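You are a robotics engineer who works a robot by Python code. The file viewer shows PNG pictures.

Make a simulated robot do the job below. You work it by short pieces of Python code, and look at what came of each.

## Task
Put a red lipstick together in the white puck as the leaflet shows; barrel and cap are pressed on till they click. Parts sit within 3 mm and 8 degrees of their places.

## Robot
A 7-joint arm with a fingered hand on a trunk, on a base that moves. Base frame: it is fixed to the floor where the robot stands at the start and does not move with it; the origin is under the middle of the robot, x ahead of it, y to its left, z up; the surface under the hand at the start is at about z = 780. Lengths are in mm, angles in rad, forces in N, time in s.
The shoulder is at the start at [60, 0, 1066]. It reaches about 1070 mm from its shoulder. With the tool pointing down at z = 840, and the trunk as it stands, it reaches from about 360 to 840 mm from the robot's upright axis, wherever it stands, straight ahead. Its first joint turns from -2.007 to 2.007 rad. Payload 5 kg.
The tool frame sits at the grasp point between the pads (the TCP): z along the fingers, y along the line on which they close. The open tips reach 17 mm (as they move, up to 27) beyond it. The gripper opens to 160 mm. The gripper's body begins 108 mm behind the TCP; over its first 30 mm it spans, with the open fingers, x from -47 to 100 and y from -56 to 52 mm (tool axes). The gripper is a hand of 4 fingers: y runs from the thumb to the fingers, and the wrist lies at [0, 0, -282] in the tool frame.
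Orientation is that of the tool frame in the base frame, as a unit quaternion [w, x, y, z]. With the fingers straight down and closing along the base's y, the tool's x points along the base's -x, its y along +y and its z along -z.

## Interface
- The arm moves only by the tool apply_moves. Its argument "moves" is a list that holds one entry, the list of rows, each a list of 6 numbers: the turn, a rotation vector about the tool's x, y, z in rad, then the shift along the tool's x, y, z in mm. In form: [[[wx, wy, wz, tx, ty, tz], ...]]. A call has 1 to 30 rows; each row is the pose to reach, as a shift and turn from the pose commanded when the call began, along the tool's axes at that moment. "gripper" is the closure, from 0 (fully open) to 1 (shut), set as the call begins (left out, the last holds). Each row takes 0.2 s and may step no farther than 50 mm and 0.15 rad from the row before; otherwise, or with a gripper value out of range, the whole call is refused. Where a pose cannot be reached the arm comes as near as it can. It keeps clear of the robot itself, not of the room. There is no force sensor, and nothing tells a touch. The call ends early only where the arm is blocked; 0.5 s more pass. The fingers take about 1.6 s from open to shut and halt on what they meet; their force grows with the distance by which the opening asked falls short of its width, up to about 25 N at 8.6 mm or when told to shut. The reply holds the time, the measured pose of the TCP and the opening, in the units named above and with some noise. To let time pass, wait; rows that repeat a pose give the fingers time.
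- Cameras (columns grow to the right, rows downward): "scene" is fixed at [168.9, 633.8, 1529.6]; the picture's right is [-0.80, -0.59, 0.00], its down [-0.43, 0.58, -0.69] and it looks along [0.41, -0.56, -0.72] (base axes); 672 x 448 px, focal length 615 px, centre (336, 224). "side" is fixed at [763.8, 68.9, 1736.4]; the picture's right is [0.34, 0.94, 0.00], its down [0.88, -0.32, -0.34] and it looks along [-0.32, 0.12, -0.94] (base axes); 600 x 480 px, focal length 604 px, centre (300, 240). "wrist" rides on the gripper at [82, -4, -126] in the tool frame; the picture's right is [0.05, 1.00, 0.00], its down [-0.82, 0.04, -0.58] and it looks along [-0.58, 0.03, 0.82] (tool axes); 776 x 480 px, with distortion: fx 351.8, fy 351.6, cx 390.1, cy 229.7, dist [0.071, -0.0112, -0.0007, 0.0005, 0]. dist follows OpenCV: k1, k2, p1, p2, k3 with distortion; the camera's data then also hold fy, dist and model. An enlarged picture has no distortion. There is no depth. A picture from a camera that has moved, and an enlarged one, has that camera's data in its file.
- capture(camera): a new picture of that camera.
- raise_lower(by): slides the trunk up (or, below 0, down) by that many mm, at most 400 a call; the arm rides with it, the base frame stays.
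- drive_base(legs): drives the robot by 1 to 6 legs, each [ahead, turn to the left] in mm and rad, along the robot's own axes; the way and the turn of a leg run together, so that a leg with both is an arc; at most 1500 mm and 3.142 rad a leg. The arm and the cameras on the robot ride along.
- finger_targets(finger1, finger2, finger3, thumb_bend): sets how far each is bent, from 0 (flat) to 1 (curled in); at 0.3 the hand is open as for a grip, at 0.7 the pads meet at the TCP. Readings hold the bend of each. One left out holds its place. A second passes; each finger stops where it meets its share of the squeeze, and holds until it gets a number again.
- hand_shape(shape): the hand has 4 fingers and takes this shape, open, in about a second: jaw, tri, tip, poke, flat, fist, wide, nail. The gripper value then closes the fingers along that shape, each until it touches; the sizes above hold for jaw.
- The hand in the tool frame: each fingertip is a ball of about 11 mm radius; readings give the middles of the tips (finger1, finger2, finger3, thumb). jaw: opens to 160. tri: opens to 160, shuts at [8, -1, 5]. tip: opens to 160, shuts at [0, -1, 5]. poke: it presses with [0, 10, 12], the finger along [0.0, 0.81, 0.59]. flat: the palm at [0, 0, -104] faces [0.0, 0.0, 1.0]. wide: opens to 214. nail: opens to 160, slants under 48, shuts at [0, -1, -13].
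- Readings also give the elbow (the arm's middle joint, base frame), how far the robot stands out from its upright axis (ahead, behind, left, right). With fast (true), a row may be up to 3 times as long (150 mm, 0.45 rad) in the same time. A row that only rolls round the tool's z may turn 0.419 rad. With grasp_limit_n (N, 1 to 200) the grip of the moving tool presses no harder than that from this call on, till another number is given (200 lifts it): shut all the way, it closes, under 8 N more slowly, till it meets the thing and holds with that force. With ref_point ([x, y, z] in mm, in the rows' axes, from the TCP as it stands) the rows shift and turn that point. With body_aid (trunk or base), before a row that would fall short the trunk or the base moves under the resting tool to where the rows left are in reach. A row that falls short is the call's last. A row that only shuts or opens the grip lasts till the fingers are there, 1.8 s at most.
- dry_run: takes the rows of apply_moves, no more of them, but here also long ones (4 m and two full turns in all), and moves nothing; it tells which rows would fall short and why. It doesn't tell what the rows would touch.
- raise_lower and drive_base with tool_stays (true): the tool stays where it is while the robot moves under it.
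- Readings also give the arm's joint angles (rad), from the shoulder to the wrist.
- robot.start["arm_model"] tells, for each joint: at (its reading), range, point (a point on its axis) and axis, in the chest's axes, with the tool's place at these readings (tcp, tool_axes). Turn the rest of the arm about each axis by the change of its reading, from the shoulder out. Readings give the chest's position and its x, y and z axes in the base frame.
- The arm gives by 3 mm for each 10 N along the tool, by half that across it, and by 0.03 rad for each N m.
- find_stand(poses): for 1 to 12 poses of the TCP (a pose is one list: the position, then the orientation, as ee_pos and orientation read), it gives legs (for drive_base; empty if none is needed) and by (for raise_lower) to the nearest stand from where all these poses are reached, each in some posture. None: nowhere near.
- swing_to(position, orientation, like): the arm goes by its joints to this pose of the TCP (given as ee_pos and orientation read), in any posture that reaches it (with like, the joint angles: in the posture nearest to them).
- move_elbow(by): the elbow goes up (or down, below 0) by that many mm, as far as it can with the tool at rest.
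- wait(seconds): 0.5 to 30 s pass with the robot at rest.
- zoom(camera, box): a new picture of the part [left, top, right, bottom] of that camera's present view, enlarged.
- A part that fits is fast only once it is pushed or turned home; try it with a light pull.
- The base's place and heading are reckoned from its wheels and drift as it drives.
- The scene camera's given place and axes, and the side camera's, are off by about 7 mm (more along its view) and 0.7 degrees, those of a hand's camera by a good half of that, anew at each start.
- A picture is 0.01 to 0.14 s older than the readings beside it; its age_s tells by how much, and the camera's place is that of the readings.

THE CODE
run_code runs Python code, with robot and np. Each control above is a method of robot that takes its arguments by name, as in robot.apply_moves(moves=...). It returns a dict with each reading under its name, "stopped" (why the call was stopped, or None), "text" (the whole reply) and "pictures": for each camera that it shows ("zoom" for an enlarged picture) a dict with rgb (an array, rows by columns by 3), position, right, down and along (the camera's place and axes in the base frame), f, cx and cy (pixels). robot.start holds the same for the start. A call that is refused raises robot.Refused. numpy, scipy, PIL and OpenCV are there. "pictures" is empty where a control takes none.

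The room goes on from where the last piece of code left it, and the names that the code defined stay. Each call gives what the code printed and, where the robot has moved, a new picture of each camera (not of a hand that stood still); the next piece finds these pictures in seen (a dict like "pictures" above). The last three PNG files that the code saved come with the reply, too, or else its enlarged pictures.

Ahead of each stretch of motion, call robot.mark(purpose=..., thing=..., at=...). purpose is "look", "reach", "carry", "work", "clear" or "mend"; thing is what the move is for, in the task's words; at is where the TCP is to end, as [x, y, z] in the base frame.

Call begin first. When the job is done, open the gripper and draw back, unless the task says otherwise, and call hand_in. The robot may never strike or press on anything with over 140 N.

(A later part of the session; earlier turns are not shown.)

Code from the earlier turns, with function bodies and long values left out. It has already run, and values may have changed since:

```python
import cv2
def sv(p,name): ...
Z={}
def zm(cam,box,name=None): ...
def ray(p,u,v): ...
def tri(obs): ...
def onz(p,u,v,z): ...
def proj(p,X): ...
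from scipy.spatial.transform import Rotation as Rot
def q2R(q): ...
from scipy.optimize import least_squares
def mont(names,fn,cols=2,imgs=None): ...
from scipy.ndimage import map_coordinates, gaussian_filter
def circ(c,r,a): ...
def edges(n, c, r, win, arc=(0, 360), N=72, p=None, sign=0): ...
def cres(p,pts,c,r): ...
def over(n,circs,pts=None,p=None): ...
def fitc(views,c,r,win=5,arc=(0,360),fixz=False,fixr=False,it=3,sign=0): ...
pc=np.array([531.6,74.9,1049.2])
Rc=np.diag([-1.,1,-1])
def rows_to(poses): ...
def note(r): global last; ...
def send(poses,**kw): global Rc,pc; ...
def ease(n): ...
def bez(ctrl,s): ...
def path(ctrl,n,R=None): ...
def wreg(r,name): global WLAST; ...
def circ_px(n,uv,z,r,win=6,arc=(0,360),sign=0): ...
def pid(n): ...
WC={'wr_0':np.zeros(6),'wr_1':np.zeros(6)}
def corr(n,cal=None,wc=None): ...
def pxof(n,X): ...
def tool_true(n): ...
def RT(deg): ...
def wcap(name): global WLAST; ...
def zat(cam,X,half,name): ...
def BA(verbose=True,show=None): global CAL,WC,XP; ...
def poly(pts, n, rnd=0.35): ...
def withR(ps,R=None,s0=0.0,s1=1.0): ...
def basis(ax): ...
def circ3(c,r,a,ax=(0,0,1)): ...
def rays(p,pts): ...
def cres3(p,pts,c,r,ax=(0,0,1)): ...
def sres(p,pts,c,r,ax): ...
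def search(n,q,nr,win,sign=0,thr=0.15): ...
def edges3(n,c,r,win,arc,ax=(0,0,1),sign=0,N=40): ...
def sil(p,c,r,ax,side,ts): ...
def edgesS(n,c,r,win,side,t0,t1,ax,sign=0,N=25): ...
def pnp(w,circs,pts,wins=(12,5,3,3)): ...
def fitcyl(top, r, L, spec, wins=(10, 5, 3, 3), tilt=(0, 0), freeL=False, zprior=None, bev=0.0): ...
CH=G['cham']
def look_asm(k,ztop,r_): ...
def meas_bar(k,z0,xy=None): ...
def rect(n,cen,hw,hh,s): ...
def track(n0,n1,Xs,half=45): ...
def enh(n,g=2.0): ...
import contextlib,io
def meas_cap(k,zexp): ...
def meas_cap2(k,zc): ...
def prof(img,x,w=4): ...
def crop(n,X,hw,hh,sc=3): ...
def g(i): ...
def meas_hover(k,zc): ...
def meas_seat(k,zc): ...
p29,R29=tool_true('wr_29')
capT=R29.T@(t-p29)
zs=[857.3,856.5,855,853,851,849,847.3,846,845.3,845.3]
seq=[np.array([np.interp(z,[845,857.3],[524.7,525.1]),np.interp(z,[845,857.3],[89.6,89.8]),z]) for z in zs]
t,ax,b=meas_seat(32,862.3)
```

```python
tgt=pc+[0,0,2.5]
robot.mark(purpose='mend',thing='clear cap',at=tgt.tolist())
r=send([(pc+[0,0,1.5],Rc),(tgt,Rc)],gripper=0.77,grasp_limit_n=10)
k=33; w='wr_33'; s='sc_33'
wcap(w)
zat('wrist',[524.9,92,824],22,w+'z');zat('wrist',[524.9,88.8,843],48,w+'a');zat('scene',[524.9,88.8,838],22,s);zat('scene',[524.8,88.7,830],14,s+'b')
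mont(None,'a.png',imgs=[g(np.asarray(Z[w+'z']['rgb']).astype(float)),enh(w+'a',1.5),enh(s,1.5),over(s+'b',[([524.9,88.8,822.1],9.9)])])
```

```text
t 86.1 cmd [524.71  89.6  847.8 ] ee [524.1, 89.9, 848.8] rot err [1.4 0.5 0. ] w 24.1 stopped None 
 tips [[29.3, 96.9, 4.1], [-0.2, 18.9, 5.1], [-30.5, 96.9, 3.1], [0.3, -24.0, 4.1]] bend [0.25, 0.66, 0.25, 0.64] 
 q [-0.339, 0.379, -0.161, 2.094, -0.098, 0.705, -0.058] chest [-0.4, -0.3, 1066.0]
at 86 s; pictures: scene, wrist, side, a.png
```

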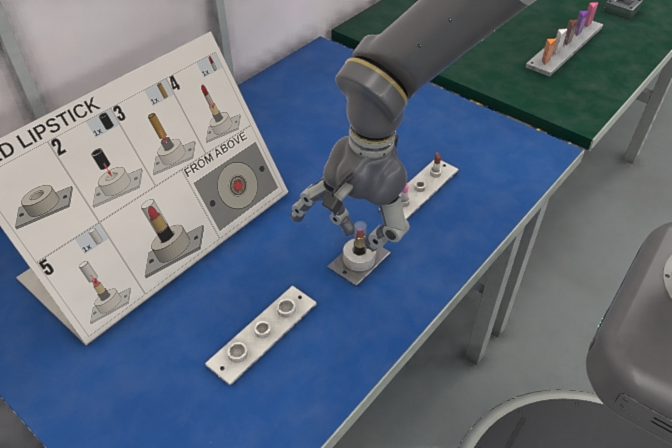

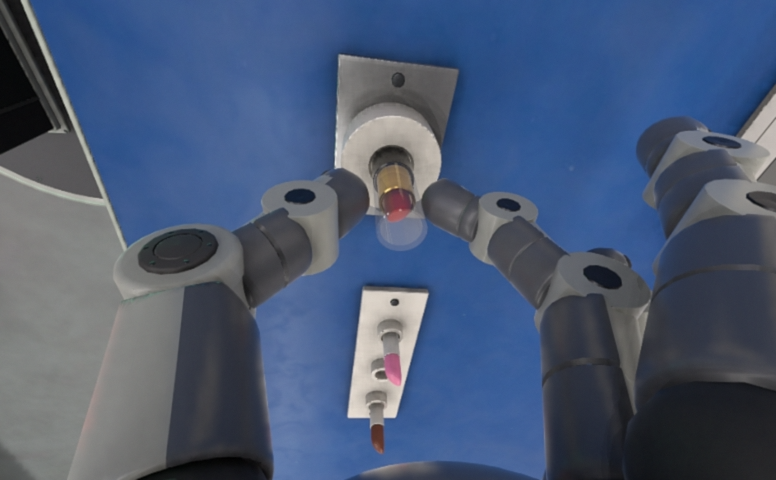

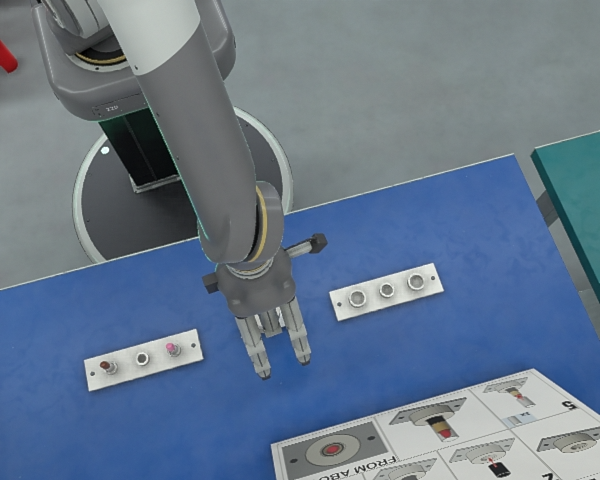

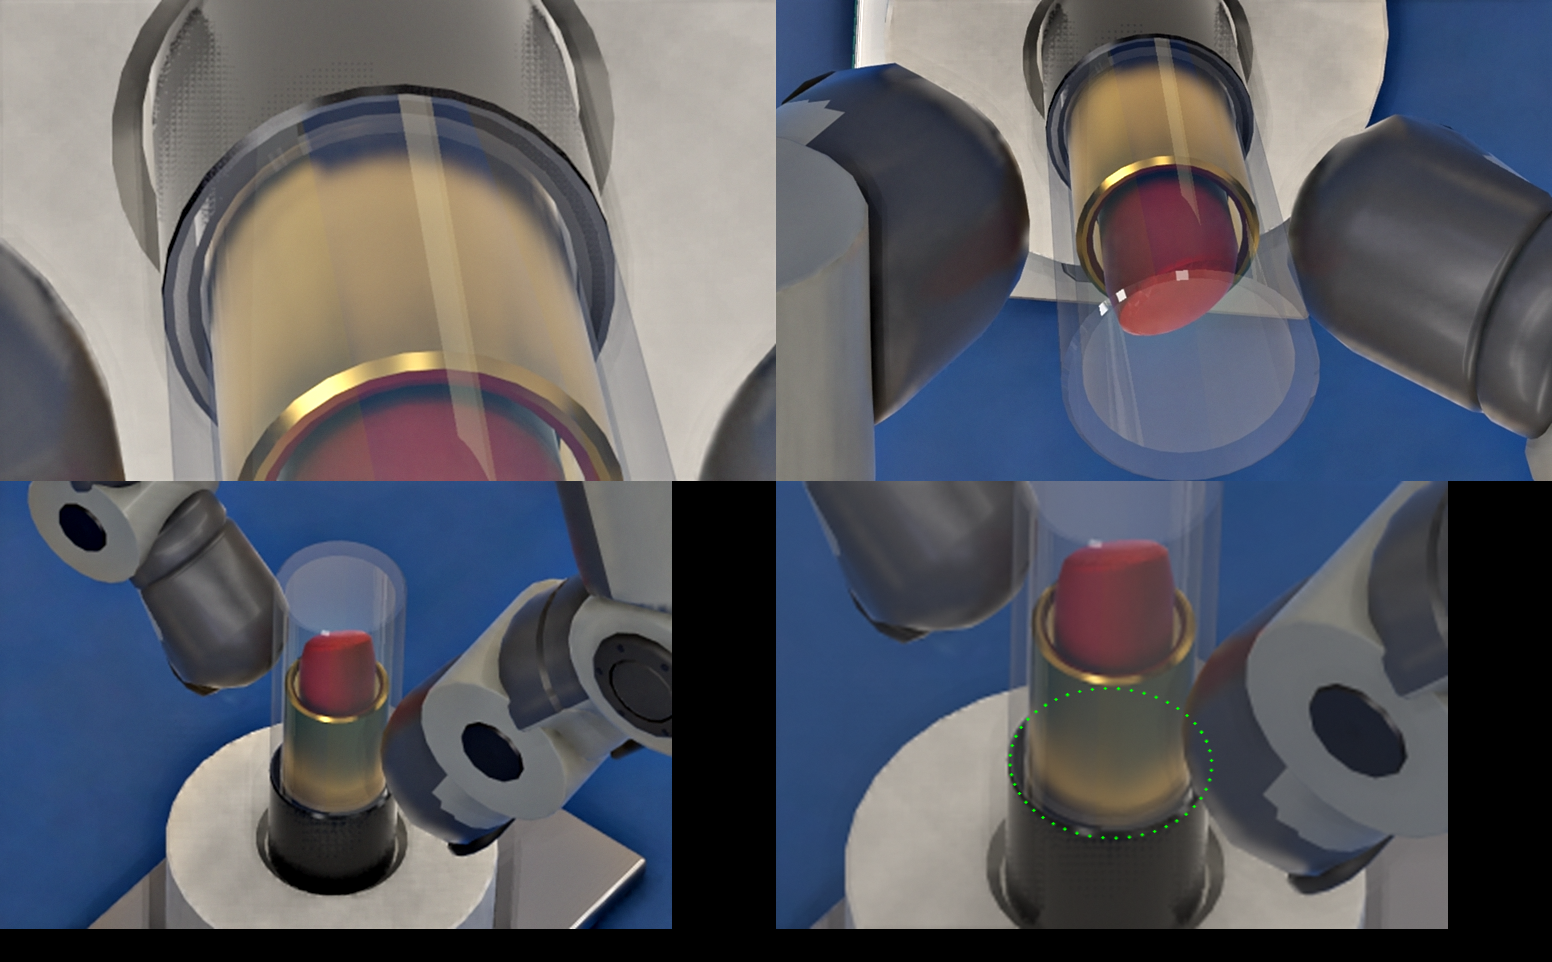

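```python
def redmask(n,seed=None):
    im=gaussian_filter(np.asarray(Z[n]['rgb']).astype(float),(1,1,0)); R_,G_,B_=im[...,0],im[...,1],im[...,2]
    m=((R_-G_)/(R_+G_+20)>0.2)&((R_-G_)>1.6*(G_-B_)+8)&(R_>B_*1.05)
    m=cv2.morphologyEx(m.astype(np.uint8),cv2.MORPH_OPEN,np.ones((5,5),np.uint8))
    nlab,lab=cv2.connectedComponents(m)
    u,v=proj(corr(n),seed)[0]; l=lab[int(v),int(u)]
    return lab==l if l else None
def bullet_pts(par,c,yaw,tilt=(0,0)):
    r0,z1,r1,r2,cx,h,s,rho,bul=par
    a=np.linspace(0,2*np.pi,48,endpoint=False); C,S=np.cos(a),np.sin(a)
    pts=[np.stack([(r0-rho)*C,(r0-rho)*S,0*a],1),np.stack([(r1-rho)*C,(r1-rho)*S,z1+0*a],1),np.stack([cx+(r2-rho)*C,(r2-rho)*S,h+s*(r2-rho)*C],1),np.stack([cx+.5*(r2-rho)*C,.5*(r2-rho)*S,h+bul+s*.5*(r2-rho)*C],1)]
    X=np.vstack(pts)@Rot.from_euler('z',yaw).as_matrix().T
    X[:,:2]+=X[:,2:]*np.array(tilt)
    return X+c,rho
def supp_obs(n,c,span=75):
    m=redmask(n,c+[0,0,10]); vv,uu=np.nonzero(m); hull=cv2.convexHull(np.stack([uu,vv],1).astype(np.float32))[:,0]
    p=corr(n); d=proj(p,c+[0,0,10])[0]-proj(p,c)[0]; a=np.arctan2(d[1],d[0])+np.radians(np.linspace(-span,span,31)); D=np.stack([np.cos(a),np.sin(a)],1)
    sc=p['f']/((c+[0,0,15]-p['position'])@p['along'])
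    return p,D,(hull@D.T).max(0)+0.5,sc,m
def supp_res(o,par,c,yaw,tilt=(0,0)):
    p,D,h,sc,m=o; X,rho=bullet_pts(par,c,yaw,tilt)
    return ((proj(p,X)@D.T).max(0)-h)/sc+rho
C0=np.array([530.8,-111.7,815.2])
VW=['sc_red','sd_red','wr_l','wr_12r','wr_13a','sc_13']
OB=[supp_obs(n,C0) for n in VW]
def f(x):
    out=[]
    for i,o in enumerate(OB):
        p=o[0]; sh=x[10+2*i]*np.array(p['right'])+x[11+2*i]*np.array(p['down'])
        out+=[supp_res(o,x[:9],C0+sh,x[9])/0.08,x[10+2*i:12+2*i]/0.15]
    return np.concatenate(out+[[(x[0]-5.7)/0.2,(x[1]-7)/3]])
so=least_squares(f,np.r_[5.7,7,5.7,4.8,0.3,15,1.0,1.0,0.3,-0.07,np.zeros(12)],loss='soft_l1')
PAR=so.x[:9]; print(PAR,'yaw',np.degrees(so.x[9]),so.x[10:],[round(float(np.std(supp_res(o,PAR,C0,so.x[9]))),3) for o in OB])
YAW0=so.x[9]
def drawb(n,c,yaw,tilt=(0,0)):
    im=np.ascontiguousarray(Z[n]['rgb']).copy(); X,rho=bullet_pts(PAR,c,yaw,tilt); p=corr(n); sc=p['f']/((c+[0,0,15]-p['position'])@p['along'])
    q=proj(p,X); a=np.linspace(0,2*np.pi,24); q=(q[:,None]+rho*sc*np.stack([np.cos(a),np.sin(a)],1)).reshape(-1,2)
    cv2.polylines(im,[(cv2.convexHull(q.astype(np.float32))*16).astype(np.int32)],True,(0,255,0),1,cv2.LINE_AA,4); return im
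mont(None,'a.png',imgs=[drawb(n,C0,YAW0) for n in VW])
```

```text
[ 5.7   8.43  5.86  5.08 -0.13 15.62  0.84  0.41 -0.79] yaw -8.052279474797135 [-0.01  0.03  0.24 -0.03  0.14 -0.26  0.21  0.81  0.09  0.   -0.04  0.04] [0.025, 0.117, 0.165, 0.222, 0.067, 0.031]
at 86 s; pictures: a.png
```

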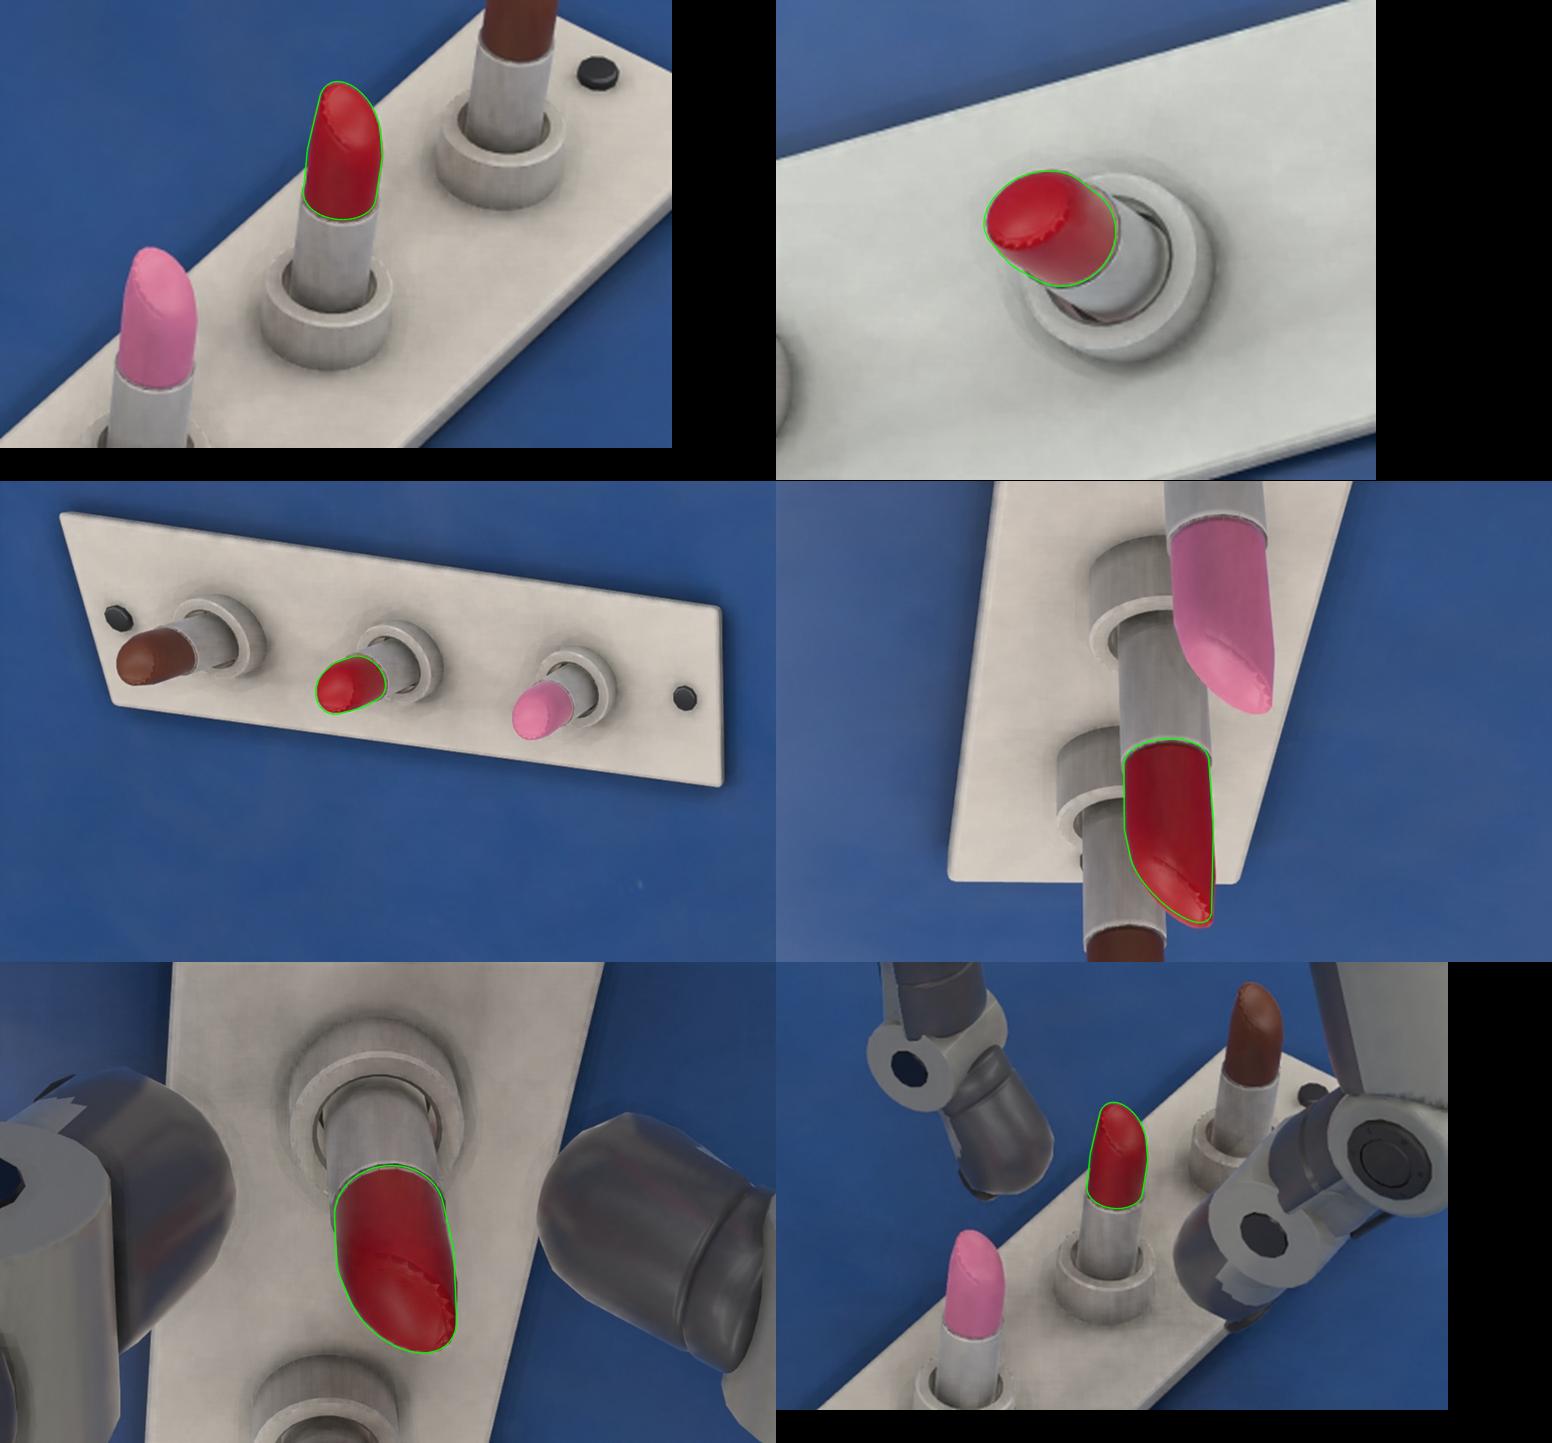

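```python
zat('wrist',CH[0],40,'wr_33c'); zat('wrist',[524.9,88.8,850],26,'wr_33r'); zat('scene',[524.9,88.8,848],10,'sc_33r')
def wpnp(w):
    cs=[(w+'c',CH[0],CH[1],(-95,95),1)]
    with contextlib.redirect_stdout(io.StringIO()): pnp(w,cs,[],wins=(18,8))
    return pnp(w,cs+[(w+'c',np.array([525.0,88.85,806.5]),25.9,(60,85),0),(w+'c',np.array([525.0,88.85,806.5]),25.9,(-85,-60),0)],[],wins=(5,3,3))
wpnp('wr_33')
tb,_,_=fitcyl([524.9,88.0,841.5],7.93,46,[('wr_33r','top',(-100,100),0),('sc_33r','top',(-90,90),-1)],wins=(14,7,4,3),zprior=(841.5,0.2))
def redmask(n,seed=None):
    im=gaussian_filter(np.asarray(Z[n]['rgb']).astype(float),(1,1,0)); R_,G_,B_=im[...,0],im[...,1],im[...,2]
    m=((R_-G_)/(R_+G_+20)>0.13)&((R_-G_)>2.2*(G_-B_)+8)&(R_>B_*1.05)
    m=cv2.morphologyEx(m.astype(np.uint8),cv2.MORPH_OPEN,np.ones((7,7),np.uint8))
    nlab,lab=cv2.connectedComponents(m)
    u,v=proj(corr(n),seed)[0]; l=lab[int(v),int(u)]
    return lab==l if l else None
def fitb(views,tb,y0,show='a.png',span=70):
    tl=(tb[:2]-[525,88.85])/49; c=tb+np.r_[-5*tl,-5.0]
    O=[supp_obs(n,c,span) for n in views]
    def f(x): return np.concatenate([supp_res(o,PAR,c+x[:3],x[3],tl)/0.1 for o in O]+[x[:2]/0.5])
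    so=least_squares(f,np.r_[0,0,0,np.radians(y0)],loss='soft_l1')
    print('cup top',c+so.x[:3],'shift',so.x[:3],'yaw',np.degrees(so.x[3]),'rms',np.std(so.fun)*0.1)
    mont(None,show,imgs=[drawb(n,c+so.x[:3],so.x[3],tl) for n in views]); return so.x
x=fitb(['wr_33r','sc_33r'],tb,135)
x=fitb(['wr_20a','sc_20b','sd_18'],np.array([524.7,88.8,841.55]),-4,'b.png')
```

```text
pnp wr_33 [-0.06  0.14 -0.25] [ 0.19 -0.16 -0.01] circ res [(40, 0.002), (32, -0.01), (36, 0.011)] pts []
  tool [524.6   90.5  848.98] off [-0.11  0.9   1.18] rot [-0.81  2.4  -2.74]
cyl top [525.56  86.76 841.07] bottom [523.39  75.77 796.45] tilt deg (x,y) [ 2.79 14.12] L 46.00 [(33, -0.02), (27, 0.02)]
cup top [525.21  89.34 835.29] shift [-0.29  2.36 -0.78] yaw 140.22055699883245 rms 0.15191761238128998
cup top [524.9   88.93 836.59] shift [0.17 0.12 0.04] yaw 3.7542438423218245 rms 0.16227058801628236
at 86 s; pictures: fit.png, a.png, b.png
```

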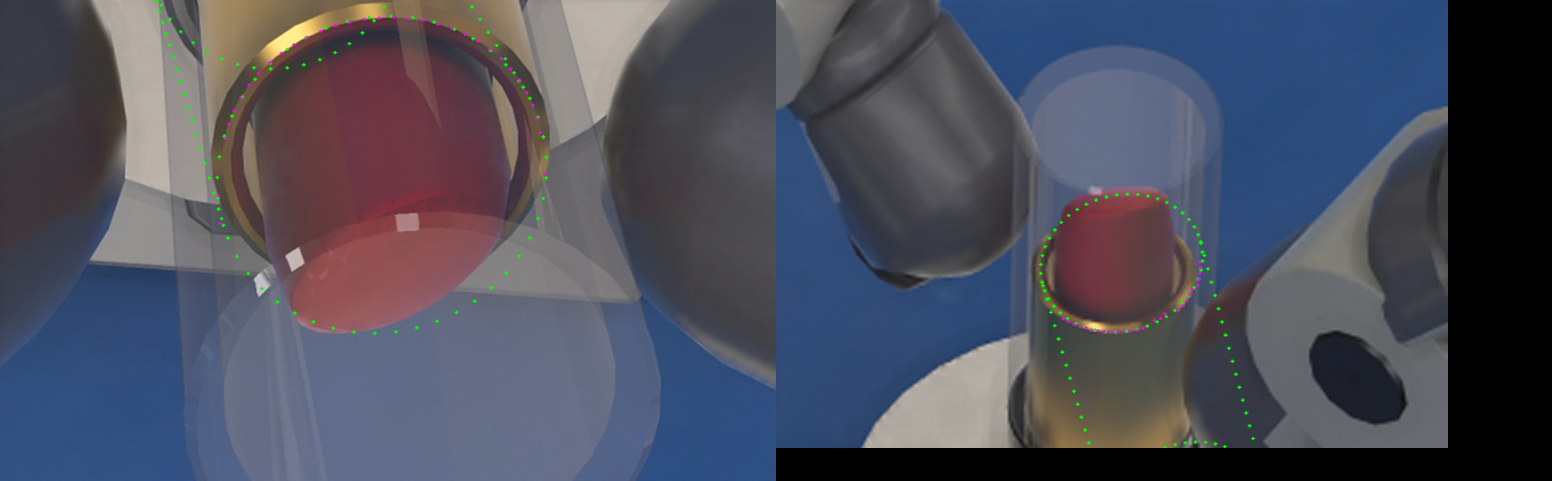

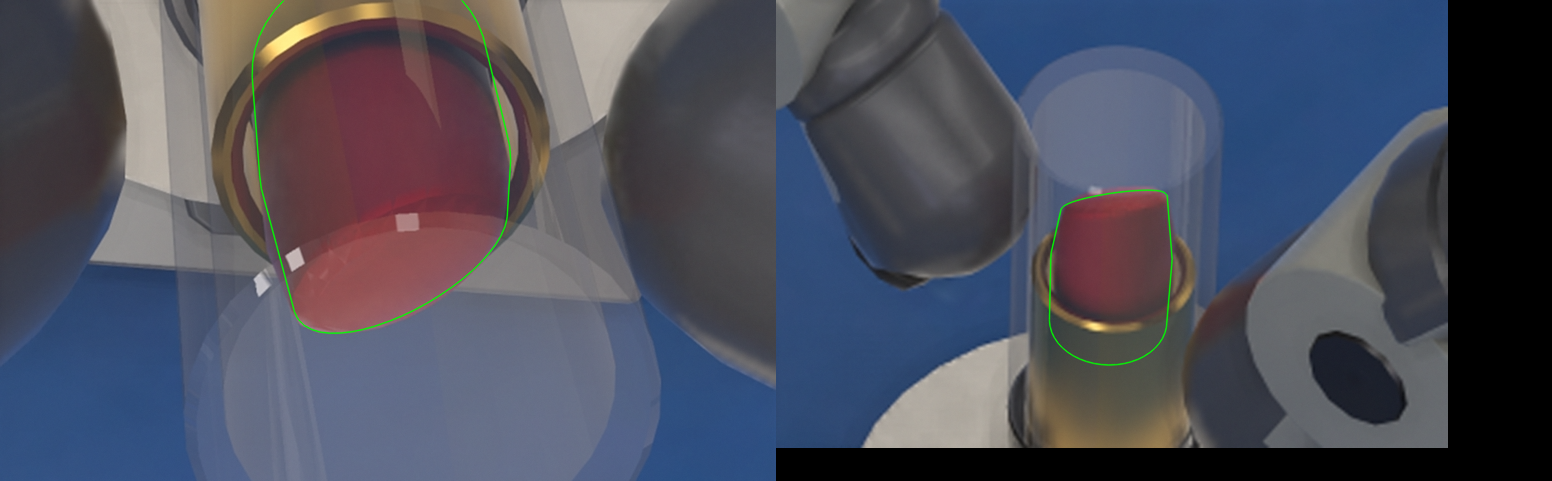

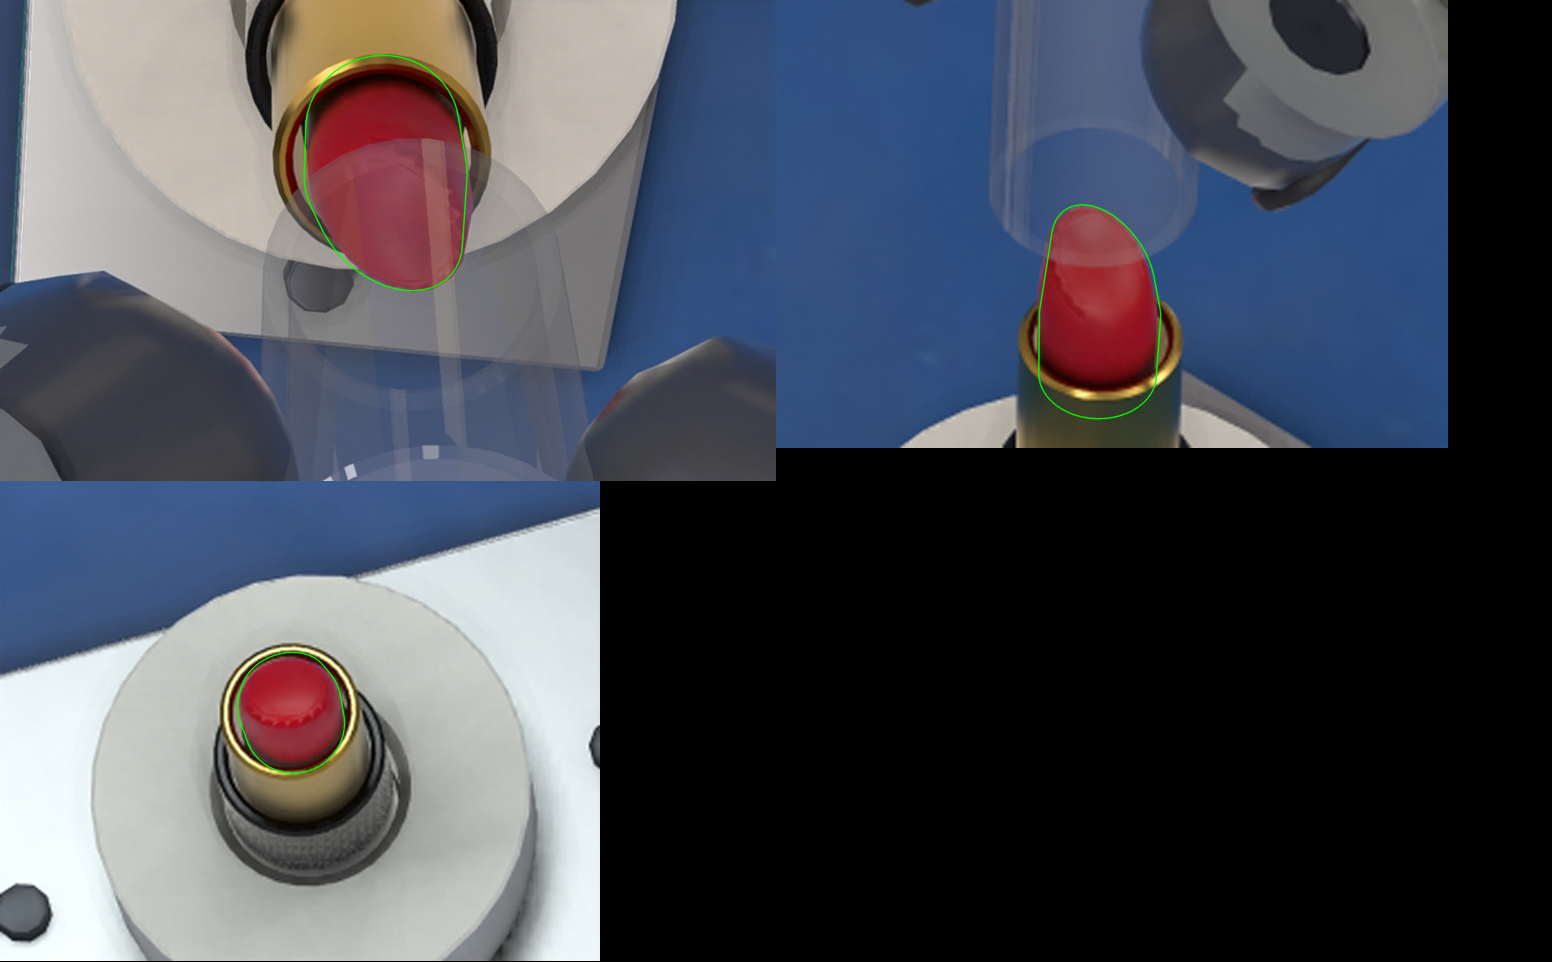

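```python
tb=np.array([525.1,88.4,841.5]); x=fitb(['wr_33r','sc_33r'],tb,140)
t,ax,b=fitcyl([525.2,88.1,862.6],9.9,39.9,[('wr_33a','top',(140,220),0),('sc_33r','top',(110,250),0),('sc_33r','sil',(-30,-14),0,-1),('wr_33a','sil',(-22,-4),0,1),('wr_33a','sil',(-22,-4),0,-1)],wins=(9,5,3),tilt=(0,-0.01))
tgt=np.array([t[0]+1.1,t[1]+0.4,862.7]); print(tgt)
p0_=pc.copy()
robot.mark(purpose='mend',thing='clear cap',at=tgt.tolist())
r=send(withR([p0_+(tgt-p0_)*s for s in ease(6)],RT(3.5)),gripper=0.79)
wcap('wr_34'); zat('wrist',CH[0],40,'wr_34c'); zat('wrist',[524.9,88.8,850],50,'wr_34a'); zat('scene',[524.9,88.8,845],22,'sc_34')
pt,Rt=wpnp('wr_34'); print('cap top in tool',Rt.T@(t-pt))
mont(None,'a.png',imgs=[over('wr_34a',[(t,9.9)]),over('sc_34',[(t,9.9)])]); CT=t.copy()
```

```text
cup top [525.28  88.98 835.43] shift [ 0.19  0.53 -1.07] yaw 141.1984245179753 rms 0.12106619683074078
cyl top [525.45  88.26 862.62] bottom [525.01  89.04 822.73] tilt deg (x,y) [ 0.62 -1.11] L 39.90 [(22, 0.13), (40, -0.07), (24, 0.0), (25, 0.07), (24, 0.1)]
[526.55  88.66 862.7 ]
t 87.7 cmd [526.55  88.66 862.7 ] ee [527.1, 88.2, 862.2] rot err [-5.6 -1.2 -1.6] w 33.8 stopped None 
 tips [[30.5, 124.7, -15.3], [-0.2, 27.2, 6.7], [-29.7, 123.8, -14.8], [0.5, -29.6, 3.6]] bend [0.01, 0.62, 0.02, 0.61] 
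 q [-0.342, 0.358, -0.168, 2.073, -0.124, 0.761, -0.066] chest [-0.4, -0.2, 1066.1]
pnp wr_34 [0.04 1.51 8.43] [ 0.67 -0.97  0.06] circ res [(25, 0.008), (37, 0.011), (10, -0.066)] pts []
  tool [527.71  92.44 869.79] off [1.16 3.78 7.09] rot [-4.44 -1.11 -1.92]
cap top in tool [-4.15 -2.69  7.03]
at 88 s; pictures: scene, wrist, side, fit.png, a.png
```

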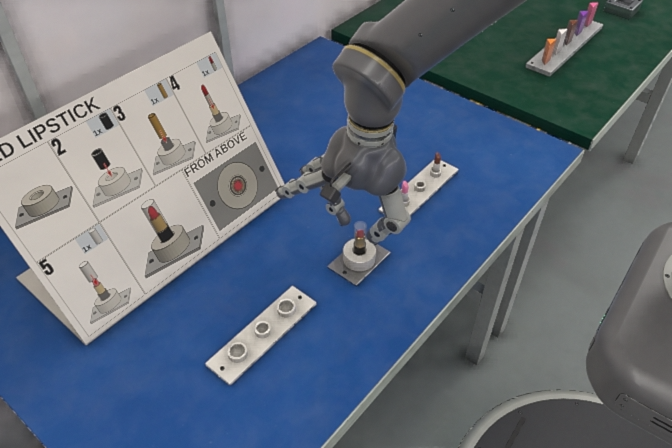

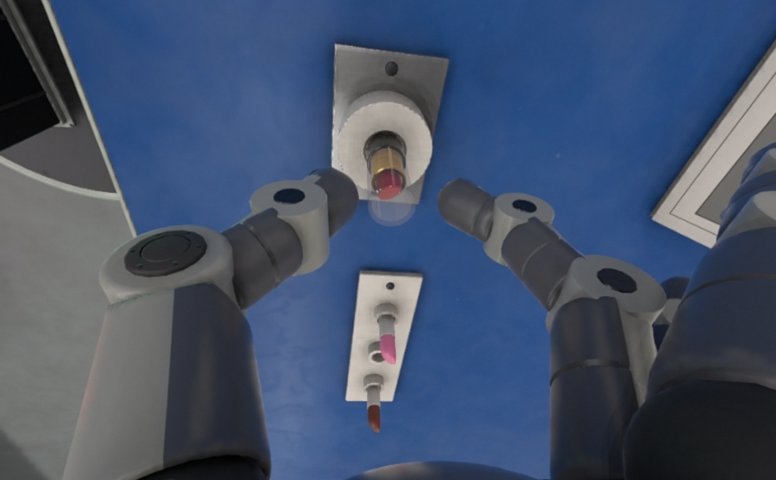

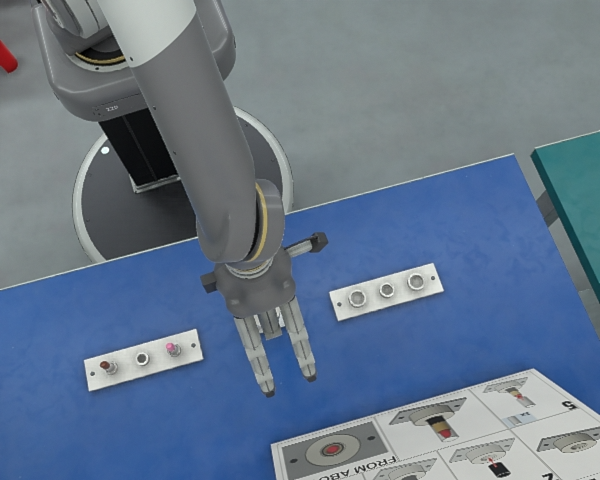

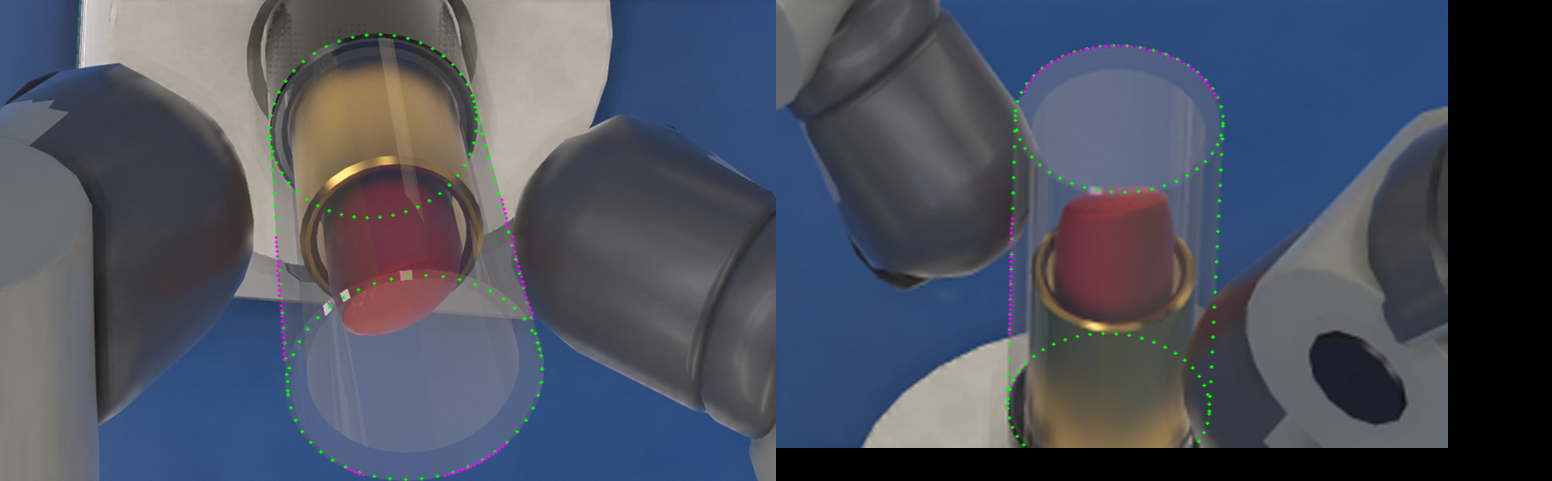

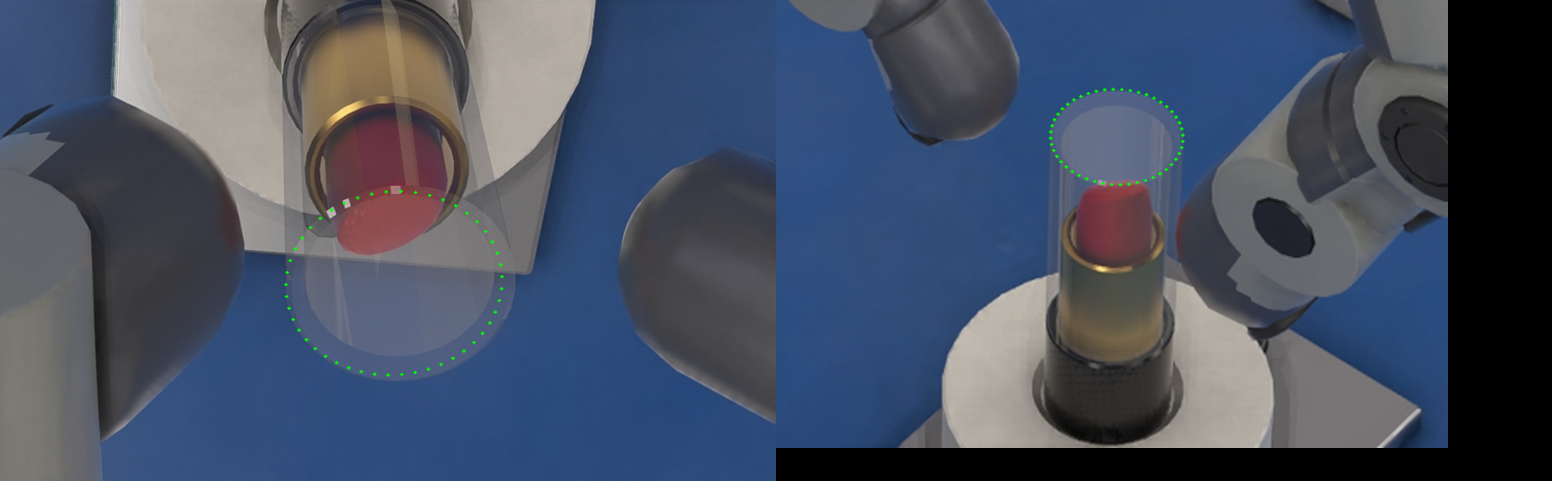

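```python
WC['wr_34']=np.zeros(6); XP['ct']=CT
pnp('wr_34',[],[('wr_34a','ct',401,283,1)],wins=(0,))
w='wr_34'
pt,Rt=pnp(w,[(w+'c',CH[0],CH[1],(-95,95),1),(w+'c',np.array([525.0,88.85,806.5]),25.9,(60,85),0),(w+'c',np.array([525.0,88.85,806.5]),25.9,(-85,-60),0)],[],wins=(5,3,3))
print('cap top in tool',Rt.T@(CT-pt), 'held before',capT)
mont(None,'a.png',imgs=[over('wr_34a',[(CT,9.9)]),over('wr_34c',[CH])])
```

```text
pnp wr_34 [ 0.24 -3.16  1.08] [-0.99 -0.16  0.  ] circ res [] pts [[0.0, 0.1]]
  tool [527.8   87.56 862.56] off [ 1.25 -1.1  -0.14] rot [-6.1  -0.29 -1.98]
pnp wr_34 [ 0.08 -2.18  3.74] [-1.14 -0.09 -0.04] circ res [(21, -0.003), (37, -0.005), (38, -0.0)] pts []
  tool [527.63  88.52 865.23] off [ 1.08 -0.14  2.53] rot [-6.25 -0.22 -2.02]
cap top in tool [-0.25 -2.33  2.47] held before [-1.45 -0.76 -2.16]
at 88 s; pictures: a.png
```

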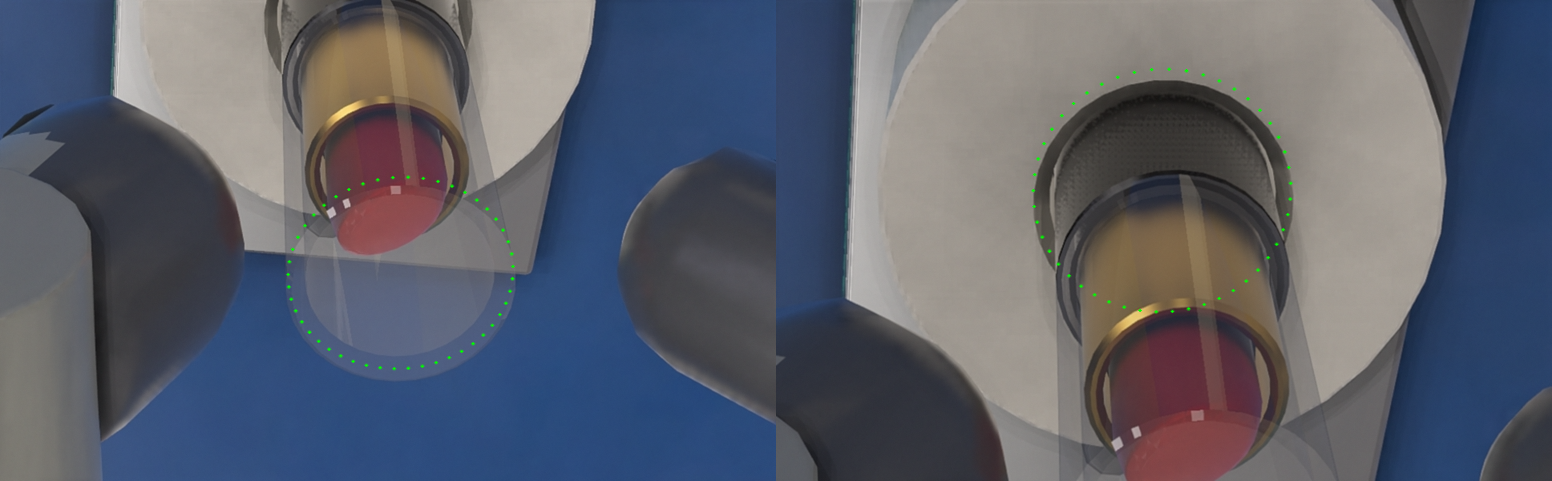

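```python
tgt=pc+[-0.7,0.7,-0.5]
robot.mark(purpose='mend',thing='clear cap',at=tgt.tolist())
r=send([(tgt,Rc)]*6,gripper=1.0,grasp_limit_n=5)
def shots(k,zc=845):
    w='wr_%d'%k; s='sc_%d'%k
    wcap(w); zat('wrist',CH[0],44,w+'c'); zat('wrist',[524.9,88.8,zc],50,w+'a'); zat('wrist',[524.9,88.8,zc-19],24,w+'z'); zat('scene',[524.9,88.8,845],22,s); zat('scene',[524.8,88.7,830],14,s+'b')
    mont(None,'a.png',imgs=[enh(w+'a',1.4),g(np.asarray(Z[w+'z']['rgb']).astype(float)),over(s,[(CT,9.9)]),over(s+'b',[([524.9,88.8,822.1],9.9)])])
shots(35)
```

```text
t 89.4 cmd [525.85  89.36 862.2 ] ee [527.3, 88.6, 861.6] rot err [-5.7 -1.1 -0.2] w 15.8 stopped None 
 tips [[30.2, 113.1, -5.6], [0.5, 16.5, 5.7], [-30.7, 113.2, -4.9], [-0.1, -22.3, 3.9]] bend [0.12, 0.67, 0.12, 0.65] 
 q [-0.344, 0.358, -0.168, 2.077, -0.124, 0.756, -0.063] chest [-0.5, -0.3, 1066.1]
at 89 s; pictures: scene, wrist, side, a.png
```

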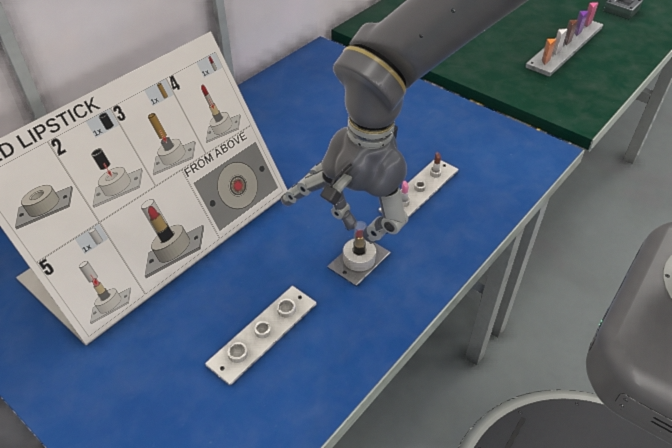

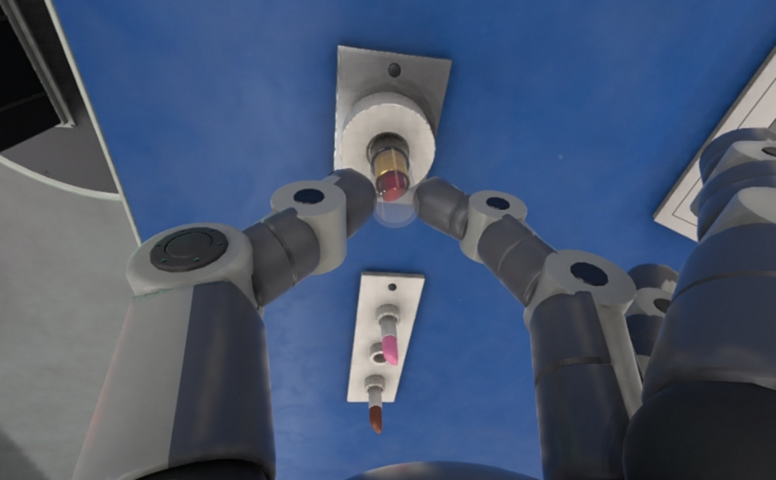

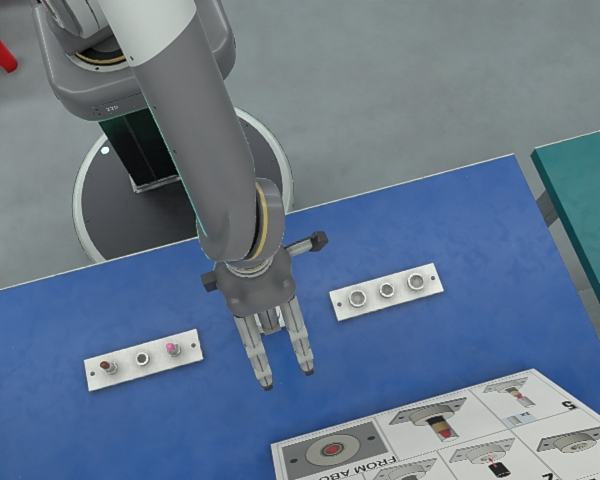

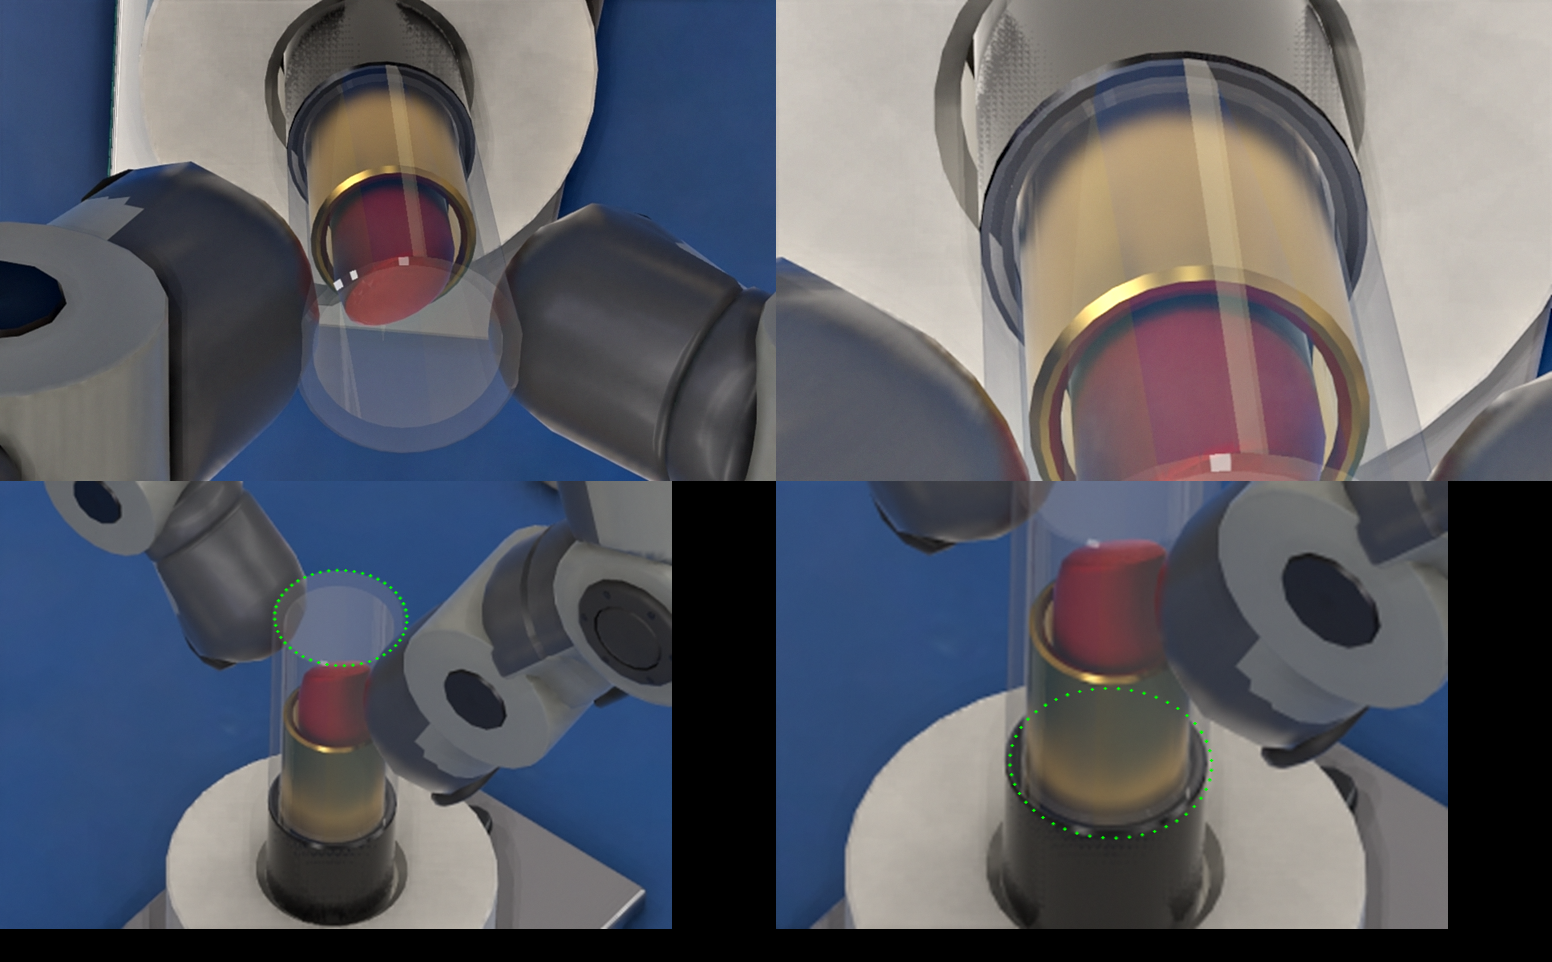

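```python
p0_=pc.copy(); tgt=pc+[-0.3,0.2,3.2]
robot.mark(purpose='work',thing='clear cap',at=tgt.tolist())
r=send([(p0_+(tgt-p0_)*s,Rc) for s in ease(5)])
shots(36,848)
```

```text
t 90.7 cmd [525.55  89.56 865.4 ] ee [526.6, 88.1, 864.8] rot err [-5.7 -1.1 -0.2] w 15.7 stopped None 
 tips [[29.5, 98.9, 2.4], [0.5, 16.5, 5.7], [-30.2, 100.5, 0.3], [-0.1, -22.3, 3.9]] bend [0.23, 0.67, 0.22, 0.65] 
 q [-0.344, 0.351, -0.168, 2.079, -0.127, 0.763, -0.065] chest [-0.5, -0.3, 1066.1]
at 91 s; pictures: scene, wrist, side, a.png
```

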